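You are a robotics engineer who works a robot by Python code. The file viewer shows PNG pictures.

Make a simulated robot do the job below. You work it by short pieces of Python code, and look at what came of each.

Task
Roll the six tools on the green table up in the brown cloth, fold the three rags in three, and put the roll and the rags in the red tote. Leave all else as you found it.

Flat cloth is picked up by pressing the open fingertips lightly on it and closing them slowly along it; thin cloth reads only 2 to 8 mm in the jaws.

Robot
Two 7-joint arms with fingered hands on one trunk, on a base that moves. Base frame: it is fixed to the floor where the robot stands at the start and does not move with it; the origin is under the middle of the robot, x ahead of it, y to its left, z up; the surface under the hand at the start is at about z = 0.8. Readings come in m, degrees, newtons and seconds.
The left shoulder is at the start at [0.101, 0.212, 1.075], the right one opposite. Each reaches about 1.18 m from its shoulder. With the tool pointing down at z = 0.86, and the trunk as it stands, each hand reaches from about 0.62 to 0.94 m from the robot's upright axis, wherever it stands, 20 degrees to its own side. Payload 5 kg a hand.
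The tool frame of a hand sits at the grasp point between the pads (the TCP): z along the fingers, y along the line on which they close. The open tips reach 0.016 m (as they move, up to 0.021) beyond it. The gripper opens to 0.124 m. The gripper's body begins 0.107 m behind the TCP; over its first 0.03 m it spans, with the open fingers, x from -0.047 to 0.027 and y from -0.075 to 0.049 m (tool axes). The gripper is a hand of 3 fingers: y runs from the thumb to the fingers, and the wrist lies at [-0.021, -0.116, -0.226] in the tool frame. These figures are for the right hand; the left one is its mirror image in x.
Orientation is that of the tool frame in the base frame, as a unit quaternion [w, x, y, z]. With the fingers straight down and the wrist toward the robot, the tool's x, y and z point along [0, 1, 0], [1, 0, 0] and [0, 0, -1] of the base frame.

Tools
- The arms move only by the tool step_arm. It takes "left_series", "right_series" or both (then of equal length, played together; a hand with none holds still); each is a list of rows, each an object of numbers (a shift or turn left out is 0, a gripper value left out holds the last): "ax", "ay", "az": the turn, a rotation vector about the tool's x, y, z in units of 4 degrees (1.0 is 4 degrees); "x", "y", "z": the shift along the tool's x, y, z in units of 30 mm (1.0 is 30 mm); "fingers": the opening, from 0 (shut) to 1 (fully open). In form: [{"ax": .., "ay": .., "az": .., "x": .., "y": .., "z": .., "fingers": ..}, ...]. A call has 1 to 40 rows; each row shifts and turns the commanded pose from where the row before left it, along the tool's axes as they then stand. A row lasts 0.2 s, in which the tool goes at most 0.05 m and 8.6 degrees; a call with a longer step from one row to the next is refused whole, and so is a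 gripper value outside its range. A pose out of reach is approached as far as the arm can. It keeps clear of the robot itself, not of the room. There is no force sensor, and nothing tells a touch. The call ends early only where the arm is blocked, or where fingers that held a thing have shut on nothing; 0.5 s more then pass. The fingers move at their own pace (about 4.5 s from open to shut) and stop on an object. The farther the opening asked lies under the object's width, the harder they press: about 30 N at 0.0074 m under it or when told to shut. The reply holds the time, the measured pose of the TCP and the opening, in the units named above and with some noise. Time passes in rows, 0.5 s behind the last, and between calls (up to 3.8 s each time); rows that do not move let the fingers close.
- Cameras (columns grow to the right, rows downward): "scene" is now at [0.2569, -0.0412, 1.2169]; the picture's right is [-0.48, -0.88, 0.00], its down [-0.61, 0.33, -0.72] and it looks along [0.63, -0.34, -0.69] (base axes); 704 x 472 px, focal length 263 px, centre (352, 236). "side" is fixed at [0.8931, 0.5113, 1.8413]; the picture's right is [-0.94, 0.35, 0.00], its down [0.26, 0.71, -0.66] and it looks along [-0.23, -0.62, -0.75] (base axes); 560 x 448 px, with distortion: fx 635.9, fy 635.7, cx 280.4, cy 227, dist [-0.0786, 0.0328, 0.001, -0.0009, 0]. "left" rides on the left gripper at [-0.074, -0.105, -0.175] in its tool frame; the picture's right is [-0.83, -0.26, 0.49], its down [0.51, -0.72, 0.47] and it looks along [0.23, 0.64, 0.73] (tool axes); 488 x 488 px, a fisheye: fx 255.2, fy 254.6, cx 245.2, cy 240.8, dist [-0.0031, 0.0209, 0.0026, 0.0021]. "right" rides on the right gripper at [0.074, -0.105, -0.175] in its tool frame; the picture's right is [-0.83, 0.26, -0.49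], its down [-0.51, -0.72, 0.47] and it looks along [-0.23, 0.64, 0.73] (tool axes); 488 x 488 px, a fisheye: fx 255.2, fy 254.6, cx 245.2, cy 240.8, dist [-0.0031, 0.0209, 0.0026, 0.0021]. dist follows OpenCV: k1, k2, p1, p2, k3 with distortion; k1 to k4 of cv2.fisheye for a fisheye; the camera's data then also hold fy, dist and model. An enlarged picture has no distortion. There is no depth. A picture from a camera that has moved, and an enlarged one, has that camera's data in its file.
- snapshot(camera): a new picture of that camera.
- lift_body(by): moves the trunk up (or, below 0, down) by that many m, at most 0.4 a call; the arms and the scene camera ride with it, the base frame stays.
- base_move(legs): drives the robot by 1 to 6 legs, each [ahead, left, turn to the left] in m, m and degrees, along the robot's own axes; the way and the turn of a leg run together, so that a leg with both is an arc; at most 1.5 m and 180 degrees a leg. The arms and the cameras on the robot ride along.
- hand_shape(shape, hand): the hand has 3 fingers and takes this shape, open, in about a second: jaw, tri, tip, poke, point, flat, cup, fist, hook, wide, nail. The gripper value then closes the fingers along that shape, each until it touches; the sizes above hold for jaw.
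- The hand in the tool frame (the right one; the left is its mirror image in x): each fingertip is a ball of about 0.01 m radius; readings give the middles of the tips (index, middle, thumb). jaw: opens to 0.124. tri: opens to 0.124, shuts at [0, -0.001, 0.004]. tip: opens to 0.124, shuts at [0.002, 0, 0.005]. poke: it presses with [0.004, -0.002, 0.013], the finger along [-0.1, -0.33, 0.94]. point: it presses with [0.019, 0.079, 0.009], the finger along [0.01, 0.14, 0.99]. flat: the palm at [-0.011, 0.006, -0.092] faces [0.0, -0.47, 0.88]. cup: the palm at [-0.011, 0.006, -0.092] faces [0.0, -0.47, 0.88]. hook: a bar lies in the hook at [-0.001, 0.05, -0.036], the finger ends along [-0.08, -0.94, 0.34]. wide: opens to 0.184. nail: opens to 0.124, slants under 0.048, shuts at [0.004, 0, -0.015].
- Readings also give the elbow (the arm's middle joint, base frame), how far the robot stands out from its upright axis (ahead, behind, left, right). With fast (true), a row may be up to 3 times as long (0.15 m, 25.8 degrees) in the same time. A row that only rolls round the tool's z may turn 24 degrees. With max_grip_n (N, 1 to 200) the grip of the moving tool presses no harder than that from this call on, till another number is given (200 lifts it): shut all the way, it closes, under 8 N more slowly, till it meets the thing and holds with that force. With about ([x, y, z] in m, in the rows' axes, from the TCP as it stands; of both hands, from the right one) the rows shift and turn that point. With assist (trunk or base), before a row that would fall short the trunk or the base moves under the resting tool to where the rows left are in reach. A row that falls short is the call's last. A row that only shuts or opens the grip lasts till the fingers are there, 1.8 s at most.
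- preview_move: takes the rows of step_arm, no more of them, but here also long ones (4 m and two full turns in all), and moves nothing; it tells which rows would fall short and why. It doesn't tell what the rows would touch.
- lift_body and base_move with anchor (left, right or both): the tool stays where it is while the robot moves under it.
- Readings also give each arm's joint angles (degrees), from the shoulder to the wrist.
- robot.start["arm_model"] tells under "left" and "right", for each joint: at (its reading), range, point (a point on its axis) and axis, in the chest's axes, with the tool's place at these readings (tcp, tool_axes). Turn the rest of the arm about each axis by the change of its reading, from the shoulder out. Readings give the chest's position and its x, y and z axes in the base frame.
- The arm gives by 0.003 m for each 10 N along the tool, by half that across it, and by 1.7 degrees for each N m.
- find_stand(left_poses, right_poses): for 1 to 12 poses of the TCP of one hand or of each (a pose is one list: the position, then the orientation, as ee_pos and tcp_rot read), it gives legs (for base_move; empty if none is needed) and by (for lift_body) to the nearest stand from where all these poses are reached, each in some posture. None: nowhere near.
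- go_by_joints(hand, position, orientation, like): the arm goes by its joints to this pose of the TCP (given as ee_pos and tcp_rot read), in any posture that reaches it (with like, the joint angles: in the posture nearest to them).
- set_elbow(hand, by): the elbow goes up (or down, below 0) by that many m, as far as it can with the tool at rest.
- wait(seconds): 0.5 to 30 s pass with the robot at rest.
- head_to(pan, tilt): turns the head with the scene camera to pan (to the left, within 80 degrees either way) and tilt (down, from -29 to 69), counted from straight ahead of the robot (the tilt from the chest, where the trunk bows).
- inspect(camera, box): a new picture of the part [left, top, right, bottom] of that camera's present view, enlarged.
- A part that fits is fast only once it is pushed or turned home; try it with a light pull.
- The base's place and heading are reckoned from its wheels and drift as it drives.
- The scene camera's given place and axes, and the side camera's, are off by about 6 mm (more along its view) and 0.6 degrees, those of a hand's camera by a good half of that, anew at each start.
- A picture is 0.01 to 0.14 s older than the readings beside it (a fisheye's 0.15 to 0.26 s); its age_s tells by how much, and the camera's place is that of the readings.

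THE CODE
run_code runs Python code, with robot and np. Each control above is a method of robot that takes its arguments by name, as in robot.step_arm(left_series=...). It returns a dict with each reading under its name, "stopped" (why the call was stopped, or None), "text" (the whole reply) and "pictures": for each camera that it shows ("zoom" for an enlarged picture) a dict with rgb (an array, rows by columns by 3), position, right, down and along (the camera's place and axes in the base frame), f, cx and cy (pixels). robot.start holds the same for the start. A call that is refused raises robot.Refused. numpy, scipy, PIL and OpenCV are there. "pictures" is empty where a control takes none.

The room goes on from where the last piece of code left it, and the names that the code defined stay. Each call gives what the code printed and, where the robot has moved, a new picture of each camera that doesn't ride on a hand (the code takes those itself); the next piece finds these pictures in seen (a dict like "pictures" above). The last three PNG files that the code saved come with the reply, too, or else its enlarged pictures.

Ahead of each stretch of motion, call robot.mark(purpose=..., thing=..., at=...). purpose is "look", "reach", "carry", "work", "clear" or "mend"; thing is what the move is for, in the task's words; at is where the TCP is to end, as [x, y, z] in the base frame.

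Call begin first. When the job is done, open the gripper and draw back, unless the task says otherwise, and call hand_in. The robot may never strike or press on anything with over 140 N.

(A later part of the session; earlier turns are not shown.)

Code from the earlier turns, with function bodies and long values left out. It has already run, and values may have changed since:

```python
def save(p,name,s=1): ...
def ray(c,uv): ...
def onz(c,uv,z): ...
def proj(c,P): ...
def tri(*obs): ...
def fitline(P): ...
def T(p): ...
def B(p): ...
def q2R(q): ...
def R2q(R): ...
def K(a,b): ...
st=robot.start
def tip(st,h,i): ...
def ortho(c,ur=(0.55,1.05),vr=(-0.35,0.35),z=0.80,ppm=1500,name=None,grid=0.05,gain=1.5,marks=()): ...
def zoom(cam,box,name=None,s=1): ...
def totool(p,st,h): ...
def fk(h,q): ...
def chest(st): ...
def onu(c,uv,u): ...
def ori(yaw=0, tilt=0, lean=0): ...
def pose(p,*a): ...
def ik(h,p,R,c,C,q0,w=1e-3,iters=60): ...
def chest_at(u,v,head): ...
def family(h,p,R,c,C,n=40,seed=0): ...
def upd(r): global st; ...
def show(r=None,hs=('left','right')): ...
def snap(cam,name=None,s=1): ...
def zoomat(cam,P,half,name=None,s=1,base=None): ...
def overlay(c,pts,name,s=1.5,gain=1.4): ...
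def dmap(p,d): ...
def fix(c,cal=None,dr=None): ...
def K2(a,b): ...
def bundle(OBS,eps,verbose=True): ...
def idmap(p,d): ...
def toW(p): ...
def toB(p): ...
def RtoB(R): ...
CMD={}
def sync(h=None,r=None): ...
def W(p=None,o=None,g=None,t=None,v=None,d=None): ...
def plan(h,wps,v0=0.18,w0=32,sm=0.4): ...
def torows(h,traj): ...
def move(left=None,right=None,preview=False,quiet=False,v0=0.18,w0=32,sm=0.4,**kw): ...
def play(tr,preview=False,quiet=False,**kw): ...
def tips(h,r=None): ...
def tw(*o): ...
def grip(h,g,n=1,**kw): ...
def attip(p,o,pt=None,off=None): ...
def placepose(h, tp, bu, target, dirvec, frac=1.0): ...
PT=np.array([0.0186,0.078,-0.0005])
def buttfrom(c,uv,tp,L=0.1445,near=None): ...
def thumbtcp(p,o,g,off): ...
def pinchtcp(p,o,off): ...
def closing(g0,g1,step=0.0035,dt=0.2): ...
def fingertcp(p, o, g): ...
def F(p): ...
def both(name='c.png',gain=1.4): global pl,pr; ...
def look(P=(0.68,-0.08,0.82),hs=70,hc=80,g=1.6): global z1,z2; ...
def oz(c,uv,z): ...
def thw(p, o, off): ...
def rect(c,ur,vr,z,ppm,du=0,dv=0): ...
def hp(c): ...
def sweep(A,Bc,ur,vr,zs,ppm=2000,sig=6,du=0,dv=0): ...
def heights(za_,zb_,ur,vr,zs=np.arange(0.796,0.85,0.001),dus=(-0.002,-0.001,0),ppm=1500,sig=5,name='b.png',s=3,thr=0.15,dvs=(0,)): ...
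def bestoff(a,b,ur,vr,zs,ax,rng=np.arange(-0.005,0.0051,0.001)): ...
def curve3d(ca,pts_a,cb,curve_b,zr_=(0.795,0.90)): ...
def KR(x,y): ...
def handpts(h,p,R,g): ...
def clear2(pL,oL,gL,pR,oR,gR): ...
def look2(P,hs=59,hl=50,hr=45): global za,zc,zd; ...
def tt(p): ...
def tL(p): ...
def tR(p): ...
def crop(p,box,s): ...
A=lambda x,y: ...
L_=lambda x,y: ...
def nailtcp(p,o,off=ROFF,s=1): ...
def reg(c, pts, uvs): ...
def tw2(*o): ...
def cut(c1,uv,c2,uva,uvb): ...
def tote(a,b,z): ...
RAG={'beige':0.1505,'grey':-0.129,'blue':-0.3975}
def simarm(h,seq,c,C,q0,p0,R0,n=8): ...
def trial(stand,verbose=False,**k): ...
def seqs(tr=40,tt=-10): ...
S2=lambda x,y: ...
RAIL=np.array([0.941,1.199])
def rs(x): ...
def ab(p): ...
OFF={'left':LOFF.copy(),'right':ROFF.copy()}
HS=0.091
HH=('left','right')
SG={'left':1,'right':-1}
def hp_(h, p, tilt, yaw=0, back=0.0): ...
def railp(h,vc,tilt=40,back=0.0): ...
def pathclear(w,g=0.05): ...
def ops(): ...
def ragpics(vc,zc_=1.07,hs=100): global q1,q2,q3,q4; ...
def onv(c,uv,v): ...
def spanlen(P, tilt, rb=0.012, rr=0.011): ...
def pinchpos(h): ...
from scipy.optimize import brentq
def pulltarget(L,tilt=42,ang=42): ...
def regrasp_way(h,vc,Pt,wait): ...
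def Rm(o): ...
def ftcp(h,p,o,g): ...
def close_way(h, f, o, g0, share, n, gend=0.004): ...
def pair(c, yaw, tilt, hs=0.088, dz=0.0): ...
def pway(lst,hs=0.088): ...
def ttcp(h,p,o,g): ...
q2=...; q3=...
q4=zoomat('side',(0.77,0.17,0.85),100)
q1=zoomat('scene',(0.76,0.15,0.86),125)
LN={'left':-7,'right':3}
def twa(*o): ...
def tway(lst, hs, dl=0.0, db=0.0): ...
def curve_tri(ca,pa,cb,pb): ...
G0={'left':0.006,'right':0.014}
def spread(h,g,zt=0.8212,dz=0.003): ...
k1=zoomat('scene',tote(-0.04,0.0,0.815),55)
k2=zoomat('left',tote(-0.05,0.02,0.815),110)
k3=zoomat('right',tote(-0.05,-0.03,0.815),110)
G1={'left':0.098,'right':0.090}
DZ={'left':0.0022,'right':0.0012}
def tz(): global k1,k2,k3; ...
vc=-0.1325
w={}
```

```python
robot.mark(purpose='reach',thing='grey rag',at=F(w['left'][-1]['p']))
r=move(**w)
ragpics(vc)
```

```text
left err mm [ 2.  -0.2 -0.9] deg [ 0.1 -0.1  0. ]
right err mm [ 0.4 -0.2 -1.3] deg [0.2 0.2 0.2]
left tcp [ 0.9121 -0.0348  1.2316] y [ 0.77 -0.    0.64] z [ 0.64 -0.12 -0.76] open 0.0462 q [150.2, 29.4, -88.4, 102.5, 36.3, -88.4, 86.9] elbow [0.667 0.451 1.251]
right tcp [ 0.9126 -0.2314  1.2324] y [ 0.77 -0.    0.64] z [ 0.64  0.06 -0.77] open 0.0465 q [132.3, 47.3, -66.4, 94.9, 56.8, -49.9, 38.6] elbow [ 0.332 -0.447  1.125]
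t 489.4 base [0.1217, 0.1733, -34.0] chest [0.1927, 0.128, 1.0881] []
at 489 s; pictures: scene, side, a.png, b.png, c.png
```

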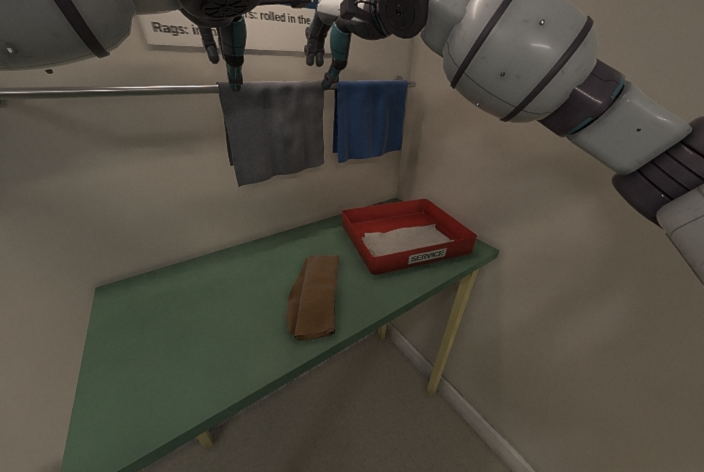

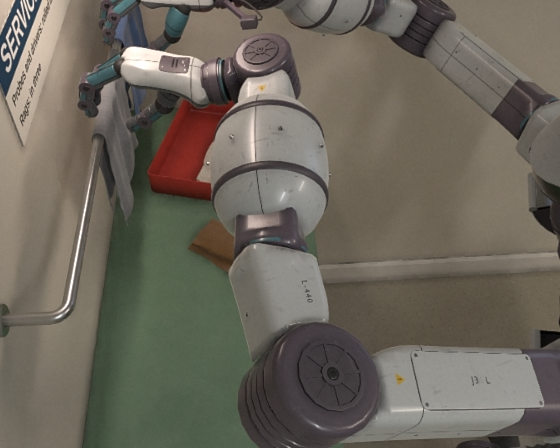

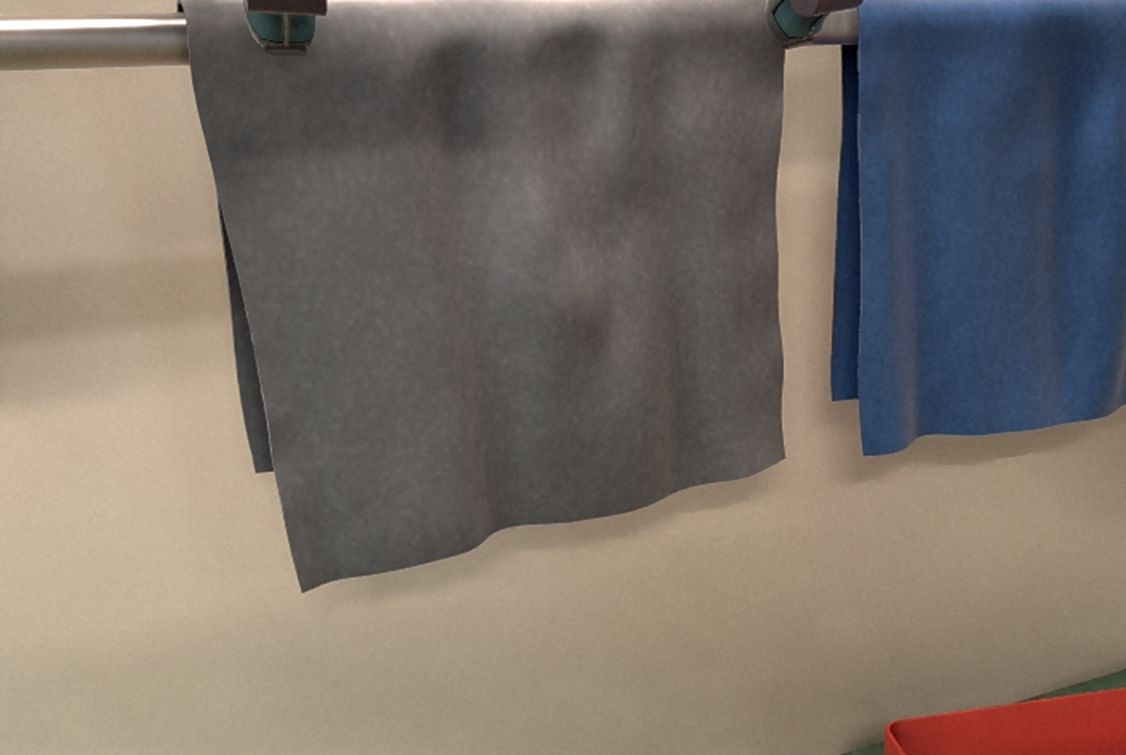

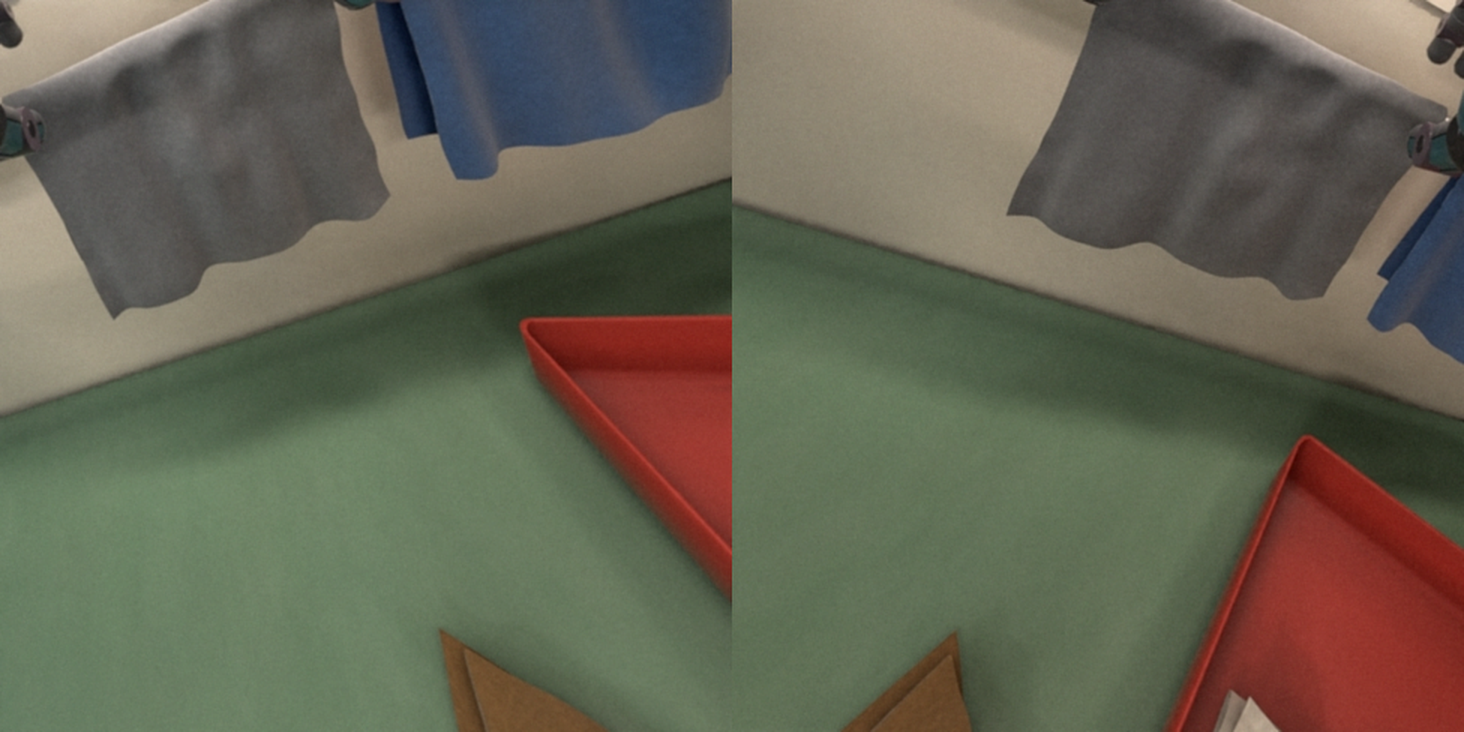

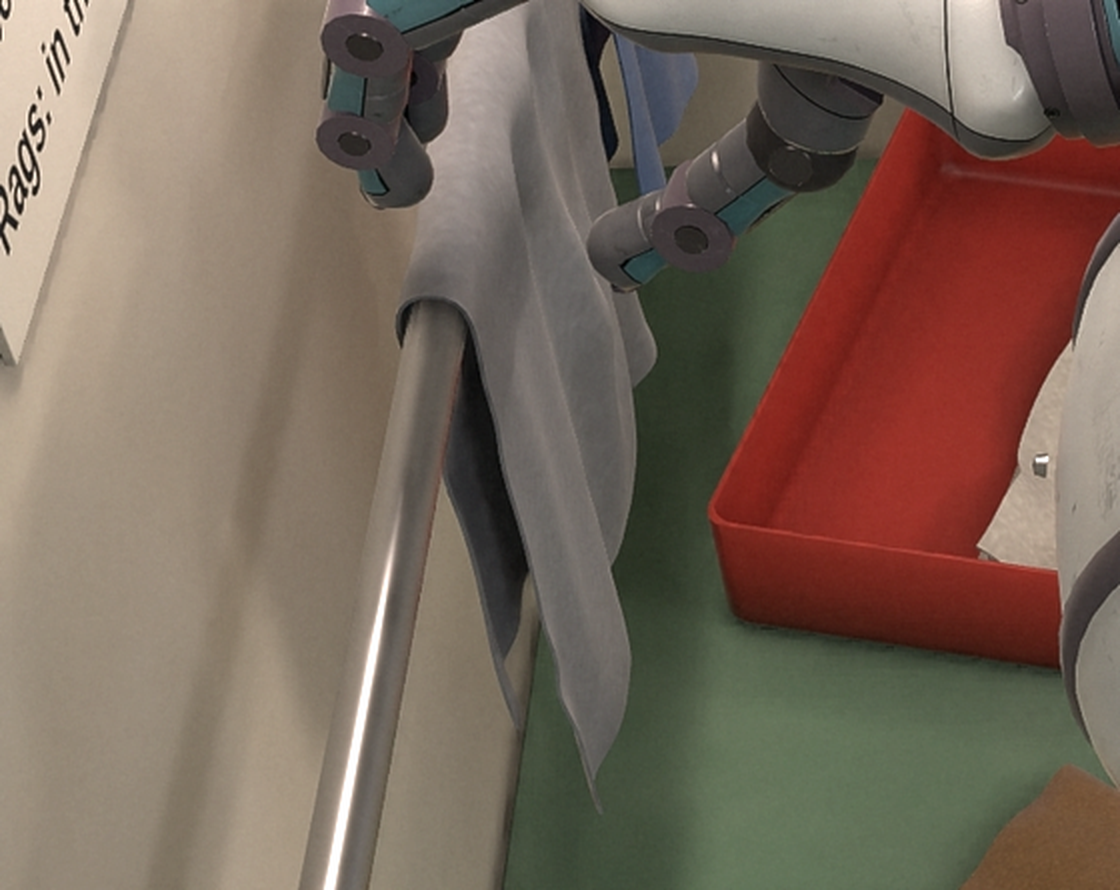

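```python
fl=tw((q1,A(302,591)),(q2,L_(115,319)),(q3,KR(1007,214)),(q4,S2(600,812))); print('FL',fl)
fr=tw((q1,A(785,459)),(q2,L_(390,195)),(q3,KR(1322,296))); print('FR',fr)
bl=tw((q1,A(255,472)),(q4,S2(518,728))); print('BL',bl)
print('FL scene+side',tw((q1,A(302,591)),(q4,S2(600,812))))
leg=lambda z: 1.199-z+0.011*np.pi/2
print(leg(fl[0][2]),leg(fr[0][2]),leg(bl[0][2]))
for h in HH: print(h,(tips(h)+OFF[h]).round(4))
```

```text
FL (array([ 0.9322, -0.0112,  1.0003]), array([0.002 , 0.0011, 0.0028, 0.0002]))
FR (array([ 0.937 , -0.2406,  1.0173]), array([0.0016, 0.002 , 0.0036]))
BL (array([ 0.9482, -0.0052,  1.0476]), array([0.0001, 0.0001]))
FL scene+side (array([ 0.9316, -0.0095,  1.002 ]), array([0., 0.]))
0.2159972310117426 0.19902418579942946 0.1686591093830145
left [[ 0.9427 -0.0447  1.25  ]
 [ 0.9442 -0.0212  1.2482]
 [ 0.8921 -0.0364  1.2071]]
right [[ 0.9409 -0.2173  1.2476]
 [ 0.9416 -0.2421  1.2482]
 [ 0.8886 -0.2252  1.2073]]
at 489 s; pictures: none, as the robot has not moved
```

```python
vc=-0.130
def railpinch(hs,vc,tilt,t_in=0.8):
    robot.mark(purpose='reach',thing=RAG,at=F(railp(hs[0],vc,tilt,0.001)))
    move(**{h:[W(railp(h,vc,tilt,0.001),(0,tilt,LN[h]),t=t_in),W(g=0.0,t=1.0)] for h in hs},max_grip_n=6,quiet=True)
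    print('after closing',ops())
def pull(vc,extra):
    P0=RAIL-0.026*np.array([np.sin(np.radians(40)),-np.cos(np.radians(40))]); w={}; global PT; PT={}
    for h in HH:
        v=vc+SG[h]*HS; Pt=pulltarget(spanlen(P0,40)+extra[h]); PT[h]=Pt; print(h,'target',Pt.round(4))
        w[h]=[W(railp(h,vc,40,0.026),t=0.7),W(hp_(h,(RAIL[0]-0.04,v,RAIL[1]+0.004),42),(0,42,LN[h]),t=0.6),W(hp_(h,(Pt[0],v,Pt[1]),42),t=0.8)]
    return w
RAG='grey rag'
w=pull(vc,{'left':0.032,'right':0.044})
railpinch(HH,vc,40)
for h in HH: print(h,(tips(h)+OFF[h]).round(4))
```

```text
Traceback (most recent call last):
  File "code218", line 13, in <module>
    w=pull(vc,{'left':0.032,'right':0.044})
  File "code218", line 9, in pull
    v=vc+SG[h]*HS; Pt=pulltarget(spanlen(P0,40)+extra[h]); PT[h]=Pt; print(h,'target',Pt.round(4))
                      ~~~~~~~~~~^^^^^^^^^^^^^^^^^^^^^^^^^
  File "code186", line 11, in pulltarget
    dv=-np.array([np.cos(np.radians(ang)),np.sin(np.radians(ang))]); r=brentq(lambda r:spanlen(RAIL+r*dv,tilt)-L,0.036,0.12); return RAIL+r*dv
                                                                       ~~~~~~^^^^^^^^^^^^^^^^^^^^^^^^^^^^^^^^^^^^^^^^^^^^^^^
ValueError: f(a) and f(b) must have different signs
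at 489 s; pictures: none, as the robot has not moved
```

```python
P0=RAIL-0.026*np.array([np.sin(np.radians(40)),-np.cos(np.radians(40))]); print(P0,spanlen(P0,40))
for ang in (42,30,20,10,0):
    dv=-np.array([np.cos(np.radians(ang)),np.sin(np.radians(ang))])
    print(ang,[(r,round(spanlen(RAIL+r*dv,42),4)) for r in (0.036,0.04,0.045,0.05,0.06,0.07)])
for n in ('P0','Pt','Pt0','ext','extra'):
    if n in globals(): print(n,globals()[n])
import linecache
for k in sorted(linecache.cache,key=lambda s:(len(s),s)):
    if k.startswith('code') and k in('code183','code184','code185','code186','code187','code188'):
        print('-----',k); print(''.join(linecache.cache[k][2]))
```

```text
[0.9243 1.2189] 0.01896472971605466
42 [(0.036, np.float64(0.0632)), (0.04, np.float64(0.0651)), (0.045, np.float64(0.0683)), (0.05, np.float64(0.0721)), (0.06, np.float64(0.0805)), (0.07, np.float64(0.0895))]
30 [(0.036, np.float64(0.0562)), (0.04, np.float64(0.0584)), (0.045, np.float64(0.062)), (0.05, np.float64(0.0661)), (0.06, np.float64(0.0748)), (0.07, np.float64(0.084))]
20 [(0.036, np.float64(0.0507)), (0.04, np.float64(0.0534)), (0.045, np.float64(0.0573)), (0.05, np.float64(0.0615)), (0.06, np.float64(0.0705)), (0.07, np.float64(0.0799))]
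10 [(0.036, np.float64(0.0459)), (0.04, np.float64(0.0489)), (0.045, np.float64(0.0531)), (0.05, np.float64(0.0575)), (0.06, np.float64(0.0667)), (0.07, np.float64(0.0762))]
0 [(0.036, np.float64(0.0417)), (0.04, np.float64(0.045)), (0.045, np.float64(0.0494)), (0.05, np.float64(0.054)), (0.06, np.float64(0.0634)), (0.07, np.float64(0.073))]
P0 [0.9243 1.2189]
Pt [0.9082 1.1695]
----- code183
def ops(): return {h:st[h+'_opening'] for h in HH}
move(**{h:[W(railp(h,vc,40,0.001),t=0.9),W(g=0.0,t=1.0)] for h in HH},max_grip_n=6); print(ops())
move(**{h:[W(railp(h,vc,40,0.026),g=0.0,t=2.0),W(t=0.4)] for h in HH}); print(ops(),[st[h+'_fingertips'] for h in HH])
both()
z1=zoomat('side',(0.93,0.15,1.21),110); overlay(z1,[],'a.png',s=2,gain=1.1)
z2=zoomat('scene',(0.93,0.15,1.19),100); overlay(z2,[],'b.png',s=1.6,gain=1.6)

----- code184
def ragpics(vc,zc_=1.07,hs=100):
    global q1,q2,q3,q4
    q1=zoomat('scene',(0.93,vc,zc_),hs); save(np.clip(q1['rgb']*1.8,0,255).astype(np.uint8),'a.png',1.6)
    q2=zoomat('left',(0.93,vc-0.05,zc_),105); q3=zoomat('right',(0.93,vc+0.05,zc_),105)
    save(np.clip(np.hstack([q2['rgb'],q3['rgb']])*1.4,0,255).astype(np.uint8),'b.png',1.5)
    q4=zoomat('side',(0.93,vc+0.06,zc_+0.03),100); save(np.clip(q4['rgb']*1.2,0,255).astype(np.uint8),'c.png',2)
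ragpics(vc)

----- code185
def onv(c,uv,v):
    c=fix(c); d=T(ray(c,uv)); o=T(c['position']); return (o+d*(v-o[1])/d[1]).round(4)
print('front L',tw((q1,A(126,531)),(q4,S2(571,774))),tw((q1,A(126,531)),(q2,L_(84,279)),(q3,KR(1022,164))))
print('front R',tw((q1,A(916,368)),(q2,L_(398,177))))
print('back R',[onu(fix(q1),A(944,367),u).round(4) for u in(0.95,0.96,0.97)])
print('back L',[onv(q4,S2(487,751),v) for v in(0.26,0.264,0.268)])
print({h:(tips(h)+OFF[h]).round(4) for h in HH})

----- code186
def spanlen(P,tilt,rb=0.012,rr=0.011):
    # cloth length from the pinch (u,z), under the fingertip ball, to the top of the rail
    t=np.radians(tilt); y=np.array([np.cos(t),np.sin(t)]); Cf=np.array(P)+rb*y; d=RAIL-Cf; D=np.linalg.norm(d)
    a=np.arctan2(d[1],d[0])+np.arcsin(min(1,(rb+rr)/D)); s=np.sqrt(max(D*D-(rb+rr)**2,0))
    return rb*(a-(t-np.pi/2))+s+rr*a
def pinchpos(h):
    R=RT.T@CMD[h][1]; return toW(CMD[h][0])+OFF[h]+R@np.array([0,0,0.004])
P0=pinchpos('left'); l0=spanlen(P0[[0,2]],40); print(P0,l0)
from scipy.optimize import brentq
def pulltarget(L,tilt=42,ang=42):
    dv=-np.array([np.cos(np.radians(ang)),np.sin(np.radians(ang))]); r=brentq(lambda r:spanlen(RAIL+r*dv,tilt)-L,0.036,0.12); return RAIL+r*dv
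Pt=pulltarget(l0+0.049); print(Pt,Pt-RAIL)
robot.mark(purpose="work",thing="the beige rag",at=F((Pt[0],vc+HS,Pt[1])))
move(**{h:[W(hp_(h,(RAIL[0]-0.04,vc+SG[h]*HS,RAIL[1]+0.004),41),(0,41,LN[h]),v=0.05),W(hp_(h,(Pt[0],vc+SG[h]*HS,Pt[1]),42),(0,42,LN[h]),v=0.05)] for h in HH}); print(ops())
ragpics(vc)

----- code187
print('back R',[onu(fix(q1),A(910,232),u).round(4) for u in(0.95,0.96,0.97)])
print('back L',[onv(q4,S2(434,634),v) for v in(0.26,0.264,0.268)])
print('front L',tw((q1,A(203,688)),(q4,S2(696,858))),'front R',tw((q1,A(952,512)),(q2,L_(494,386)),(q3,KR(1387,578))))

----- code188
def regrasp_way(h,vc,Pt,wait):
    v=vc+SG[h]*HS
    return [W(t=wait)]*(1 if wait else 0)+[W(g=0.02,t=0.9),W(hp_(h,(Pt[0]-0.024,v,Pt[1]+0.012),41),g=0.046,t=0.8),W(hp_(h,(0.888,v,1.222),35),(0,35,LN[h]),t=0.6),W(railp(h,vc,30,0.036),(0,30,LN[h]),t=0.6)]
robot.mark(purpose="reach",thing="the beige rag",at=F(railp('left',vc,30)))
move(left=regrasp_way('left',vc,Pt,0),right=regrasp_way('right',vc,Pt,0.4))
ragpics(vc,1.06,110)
at 489 s; pictures: none, as the robot has not moved
```

```python
def pulltarget2(L,tilt=42,r=0.043):
    f=lambda a:RAIL-r*np.array([np.cos(np.radians(a)),np.sin(np.radians(a))])
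    return f(brentq(lambda a:spanlen(f(a),tilt)-L,-30,60))
def pull(vc,extra):
    P0=RAIL-0.026*np.array([np.sin(np.radians(40)),-np.cos(np.radians(40))]); w={}; global PT; PT={}
    for h in HH:
        v=vc+SG[h]*HS; Pt=pulltarget2(spanlen(P0,40)+extra[h]); PT[h]=Pt; print(h,'target',Pt.round(4))
        w[h]=[W(hp_(h,(RAIL[0]-0.039,v,RAIL[1]+0.008),41),(0,41,LN[h]),t=0.6),W(hp_(h,(Pt[0],v,Pt[1]),42),(0,42,LN[h]),t=0.7)]
    return w
w=pull(vc,{'left':0.032,'right':0.044})
railpinch(HH,vc,40,0.9)
robot.mark(purpose='work',thing=RAG,at=F(w['left'][-1]['p']))
move(**{h:[W(railp(h,vc,40,0.026),g=0.0,t=2.0)] for h in HH},quiet=True); print(ops())
if all(0.003<o<0.014 for o in ops().values()):
    move(**w); print(ops())
ragpics(vc,1.08,105)
```

```text
left target [0.8985 1.1923]
right target [0.9057 1.1745]
after closing {'left': 0.0088, 'right': 0.0133}
{'left': 0.0042, 'right': 0.0105}
left err mm [ 1.4 -0.  -1.4] deg [ 0.1 -0.2  0.1]
right err mm [-0.6  0.  -0.8] deg [ 0.1  0.2 -0.2]
left tcp [ 0.8943 -0.0369  1.1939] y [ 0.74 -0.    0.67] z [ 0.66 -0.13 -0.74] open 0.0042 q [148.3, 29.9, -89.9, 107.6, 32.0, -90.8, 91.0] elbow [0.673 0.453 1.234]
right tcp [ 0.9018 -0.2266  1.1777] y [0.74 0.   0.67] z [ 0.67  0.06 -0.74] open 0.0112 q [126.7, 50.4, -66.0, 101.1, 49.4, -46.5, 44.1] elbow [ 0.313 -0.459  1.088]
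t 497.3 base [0.1217, 0.1733, -34.0] chest [0.193, 0.1278, 1.0861] []
{'left': 0.0042, 'right': 0.0112}
at 498 s; pictures: scene, side, a.png, b.png, c.png
```

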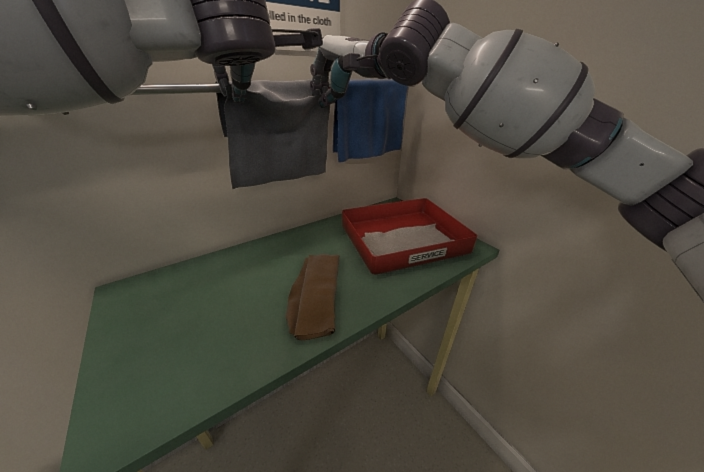

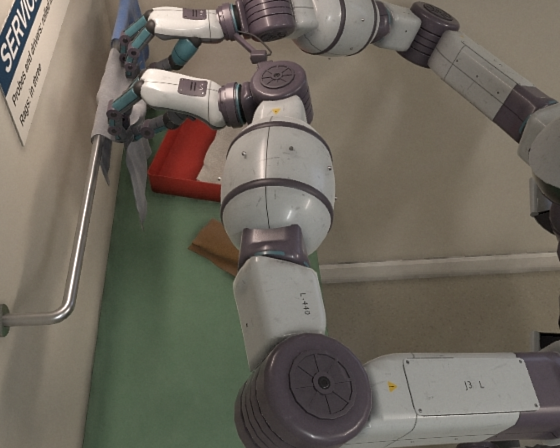

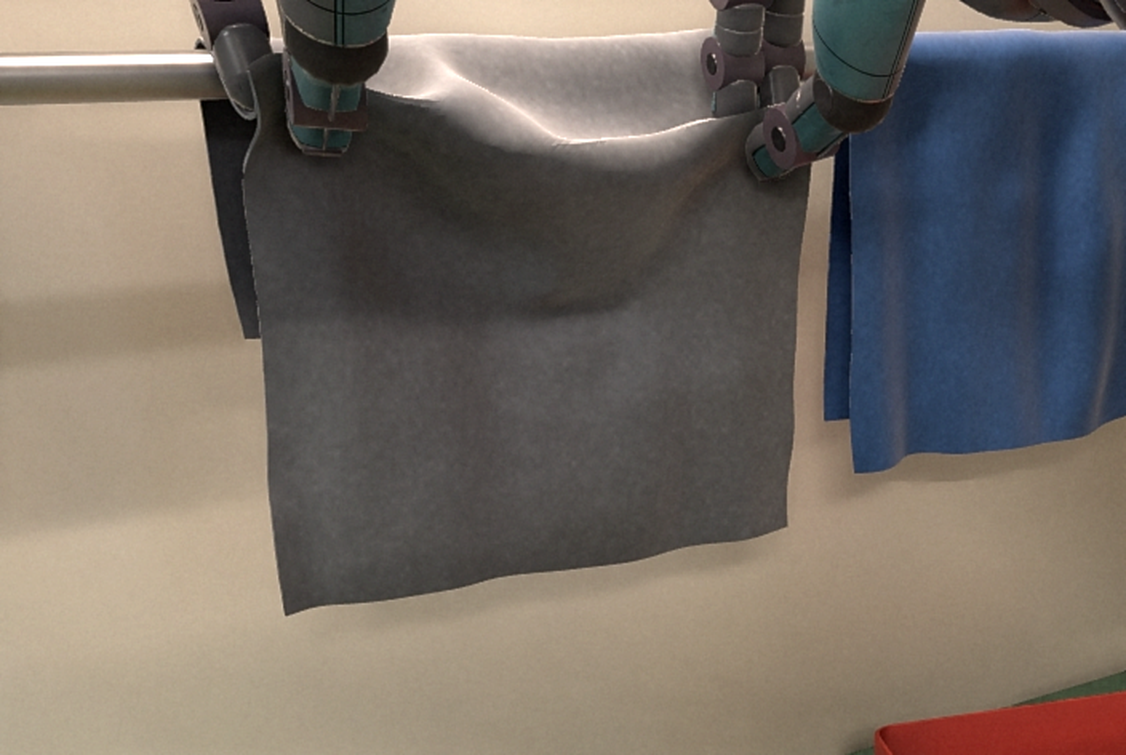

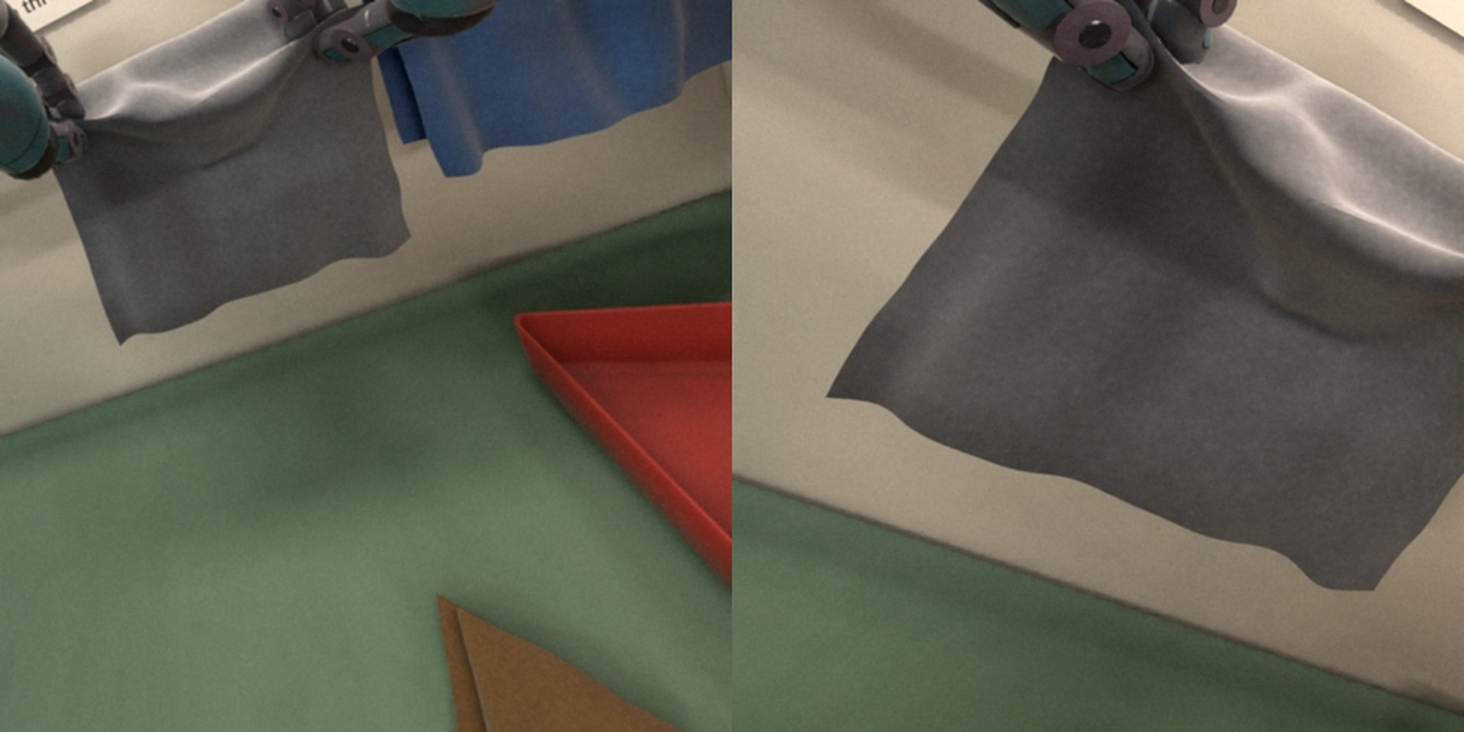

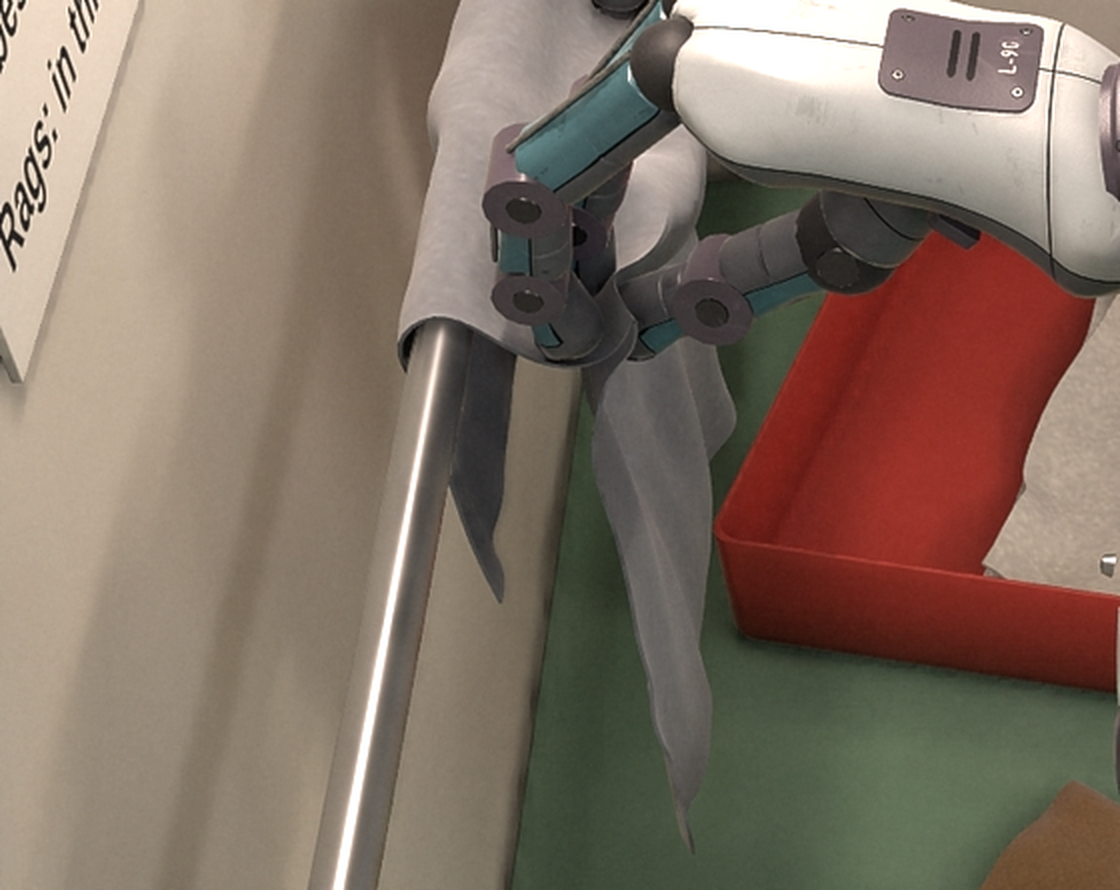

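```python
bl=tw((q1,A(244,338)),(q4,S2(501,602))); print('BL',bl,leg(bl[0][2]))
fl=tw((q1,A(286,614)),(q2,L_(122,345)),(q3,KR(827,397)),(q4,S2(692,853))); print('FL',fl)
fr=tw((q1,A(787,526)),(q2,L_(410,236)),(q3,KR(1374,589))); print('FR',fr)
for h in HH: print(h,(tips(h)+OFF[h]).round(4),pinchpos(h))
both('c.png')
z1=zoomat('left',(0.92,-0.2,1.18),70); z2=zoomat('right',(0.92,-0.06,1.18),70)
save(np.clip(np.hstack([z1['rgb'],z2['rgb']])*1.5,0,255).astype(np.uint8),'b.png',1.5)
```

```text
BL (array([ 0.943 , -0.006 ,  1.1087]), array([0.0001, 0.0001])) 0.10762317153075136
FL (array([0.9022, 0.0078, 1.0083]), array([0.0025, 0.0006, 0.0029, 0.0006]))
FR (array([ 0.9128, -0.2301,  1.    ]), array([0.0016, 0.0019, 0.0034]))
left [[ 0.9073 -0.0466  1.1999]
 [ 0.9091 -0.0245  1.197 ]
 [ 0.8923 -0.0392  1.1862]] [ 0.8985 -0.039   1.1923]
right [[ 0.9142 -0.2131  1.1823]
 [ 0.9163 -0.2366  1.1829]
 [ 0.8964 -0.2199  1.1707]] [ 0.9057 -0.221   1.1745]
at 498 s; pictures: c.png, b.png
```

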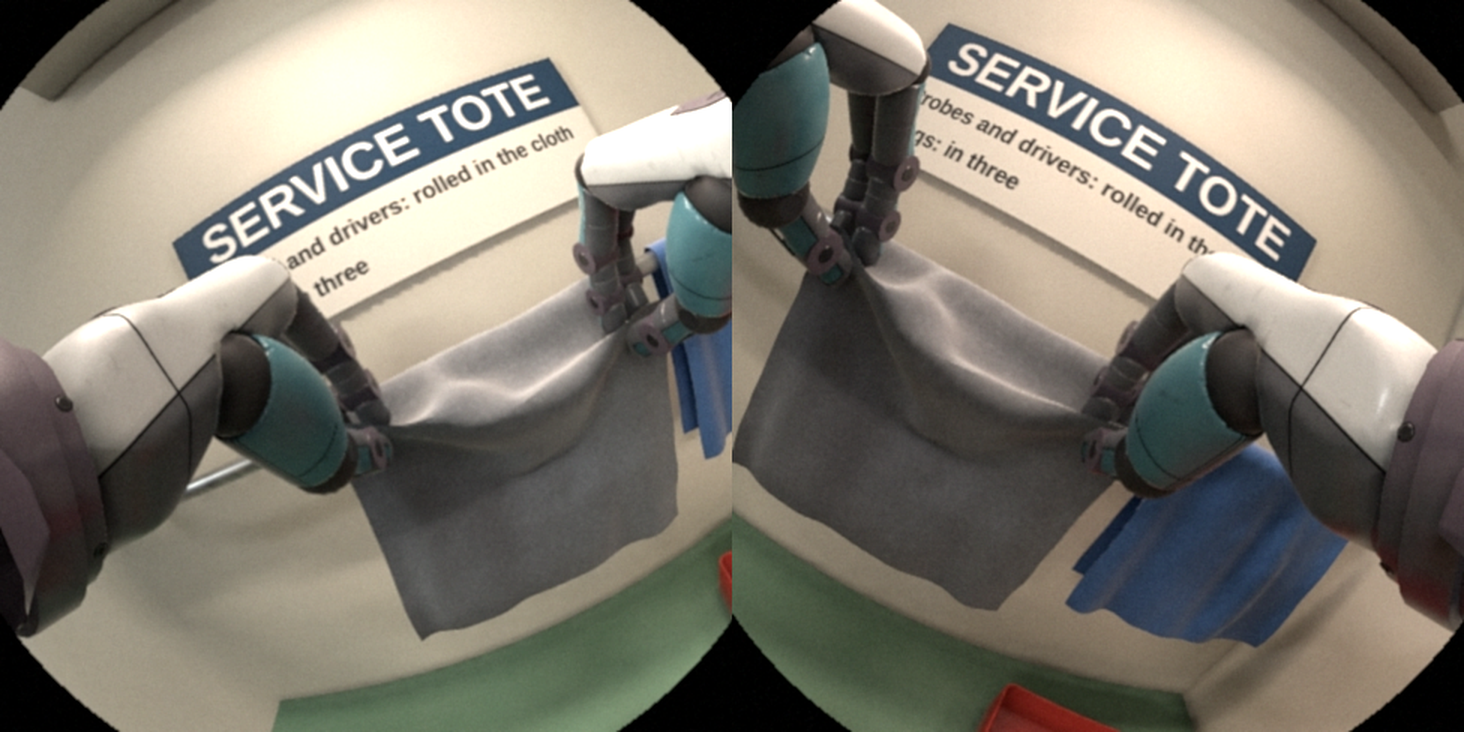

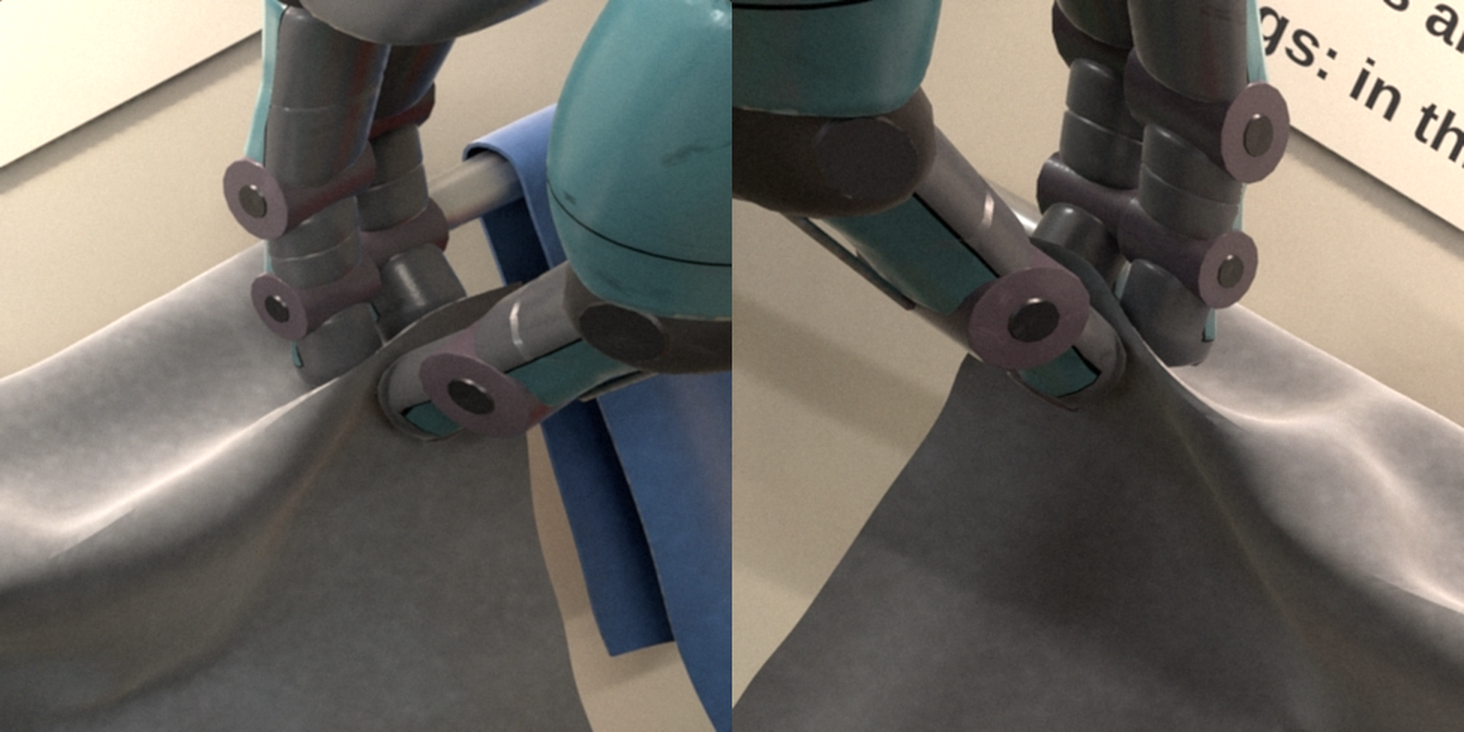

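```python
def regrasp2(h,vc,Pt,tilt=40):
    v=vc+SG[h]*HS
    return [W(g=0.022,t=1.0),W(hp_(h,(Pt[0]-0.020,v,Pt[1]+0.012),41),g=0.046,t=0.8),W(hp_(h,(0.892,v,1.224),tilt),(0,tilt,LN[h]),t=0.6),W(railp(h,vc,tilt,0.036),t=0.5)]
robot.mark(purpose='reach',thing=RAG,at=F(railp('right',vc,40,0.001)))
move(right=regrasp2('right',vc,PT['right'])); print(ops())
ragpics(vc,1.10,105)
```

```text
right err mm [-0.8  0.3 -0.8] deg [-0.   0.2 -0.2]
right tcp [ 0.914  -0.2282  1.2298] y [0.77 0.   0.64] z [ 0.64  0.06 -0.76] open 0.0473 q [131.5, 46.9, -65.5, 95.0, 56.3, -50.1, 38.2] elbow [ 0.335 -0.445  1.119]
t 502.4 base [0.1217, 0.1733, -34.0] chest [0.1929, 0.128, 1.0868] []
{'left': 0.0042, 'right': 0.0473}
at 502 s; pictures: scene, side, a.png, b.png, c.png
```

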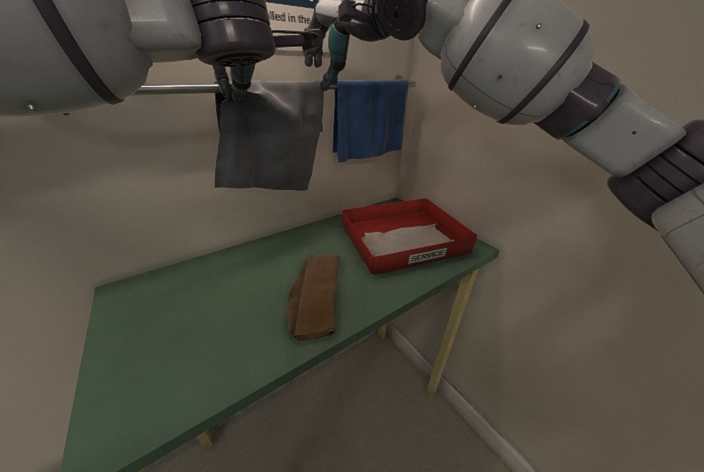

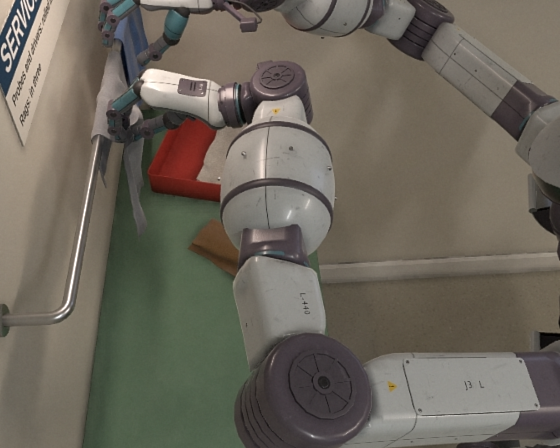

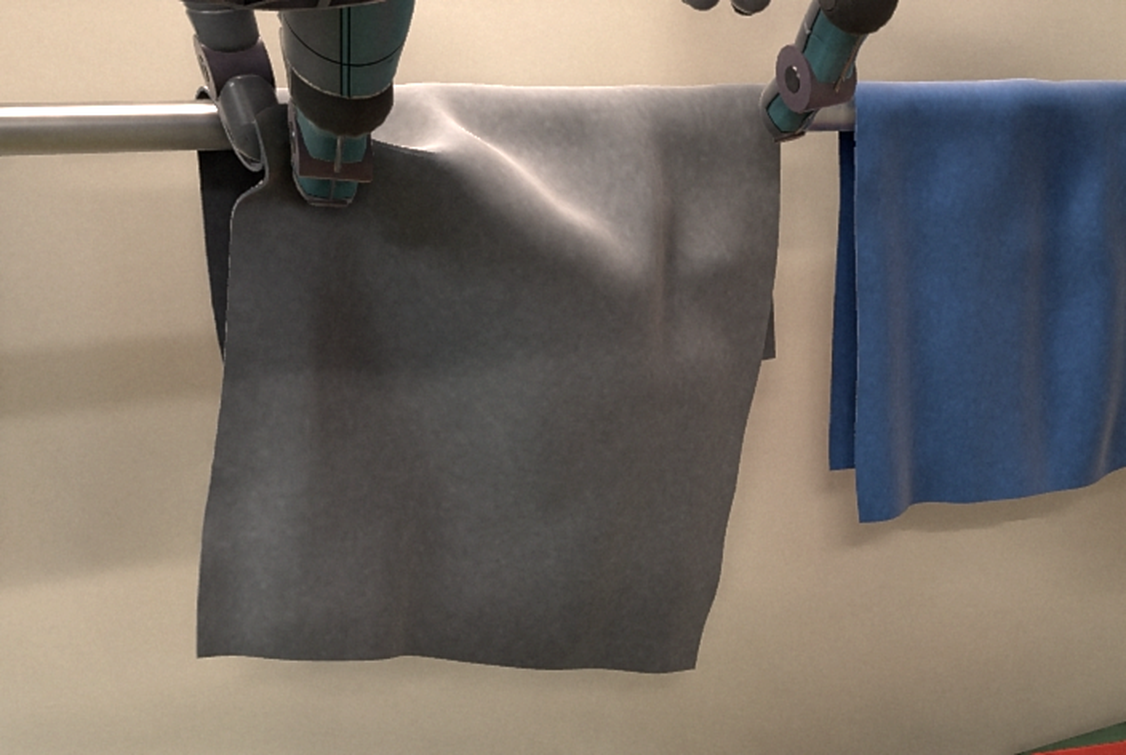

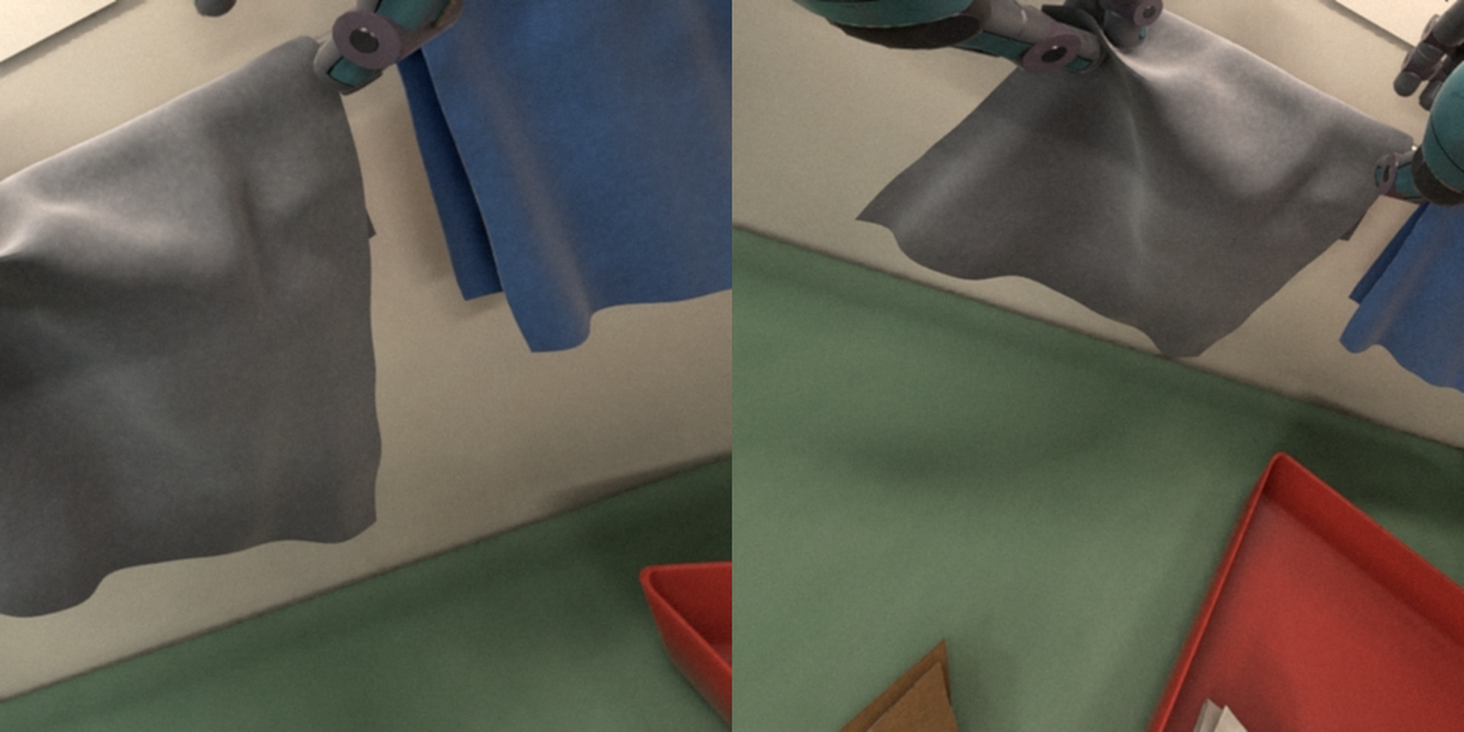

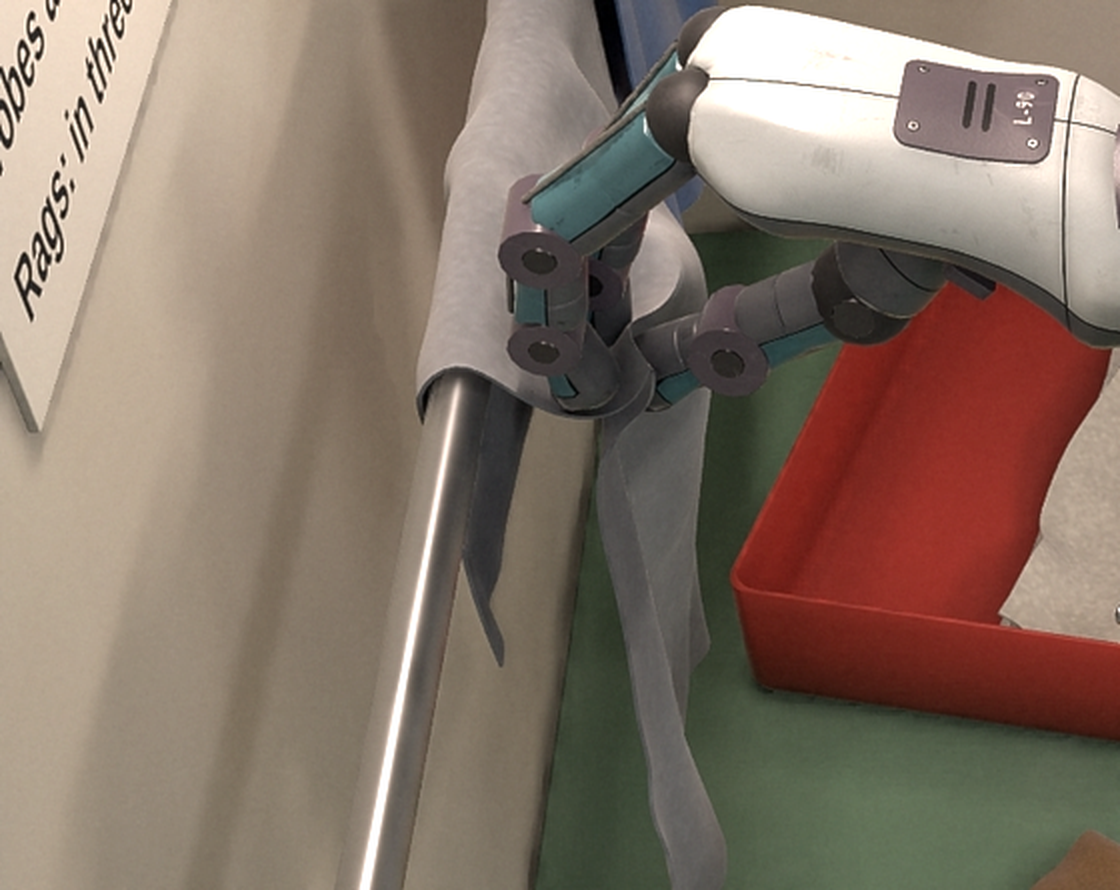

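```python
br=tw((q1,A(775,358)),(q2,L_(375,236)),(q3,KR(1349,240))); print('BR',br,leg(br[0][2]))
fr=tw((q1,A(695,668)),(q2,L_(376,520)),(q3,KR(1198,355))); print('FR',fr)
print('edge at rail',onu(fix(q1),A(780,142),0.93),onu(fix(q2),L_(310,37),0.941))
print('back L',[onv(q4,S2(501,665),v) for v in(-0.006,0.0)])
print((tips('right')+OFF['right']).round(4))
```

```text
BR (array([ 0.9551, -0.2487,  1.0934]), array([0.0018, 0.002 , 0.0037])) 0.12288859107276946
FR (array([ 0.9306, -0.1817,  0.9558]), array([0.0014, 0.0018, 0.0032]))
edge at rail [ 0.93   -0.2408  1.1887] [ 0.941  -0.2439  1.2102]
back L [array([ 0.9491, -0.006 ,  1.1034]), array([0.9472, 0.    , 1.1093])]
[[ 0.9433 -0.2143  1.2472]
 [ 0.9435 -0.2383  1.2453]
 [ 0.8912 -0.2225  1.204 ]]
at 502 s; pictures: none, as the robot has not moved
```

```python
vc=-0.1285
robot.mark(purpose='reach',thing=RAG,at=F(railp('right',vc,30,0.001)))
move(right=[W(railp('right',vc,32,0.022),(0,32,LN['right']),t=0.5),W(railp('right',vc,30,0.001),(0,30,LN['right']),t=0.6),W(g=0.0,t=1.2),W(railp('right',vc,30,0.024),g=0.0,t=1.6)],max_grip_n=6); print(ops())
z1=zoomat('left',(0.93,-0.2,1.2),60); save(np.clip(z1['rgb']*1.5,0,255).astype(np.uint8),'a.png',1.5)
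```

```text
right err mm [-0.2  0.7 -0.7] deg [ 0.1  0.4 -0.1]
right tcp [ 0.9263 -0.2257  1.2235] y [0.87 0.   0.5 ] z [ 0.5   0.06 -0.87] open 0.0095 q [135.5, 42.5, -67.3, 87.3, 66.0, -58.1, 31.4] elbow [ 0.364 -0.425  1.144]
t 506.8 base [0.1217, 0.1733, -34.0] chest [0.1931, 0.1279, 1.0852] []
{'left': 0.0042, 'right': 0.0095}
at 507 s; pictures: scene, side, a.png
```

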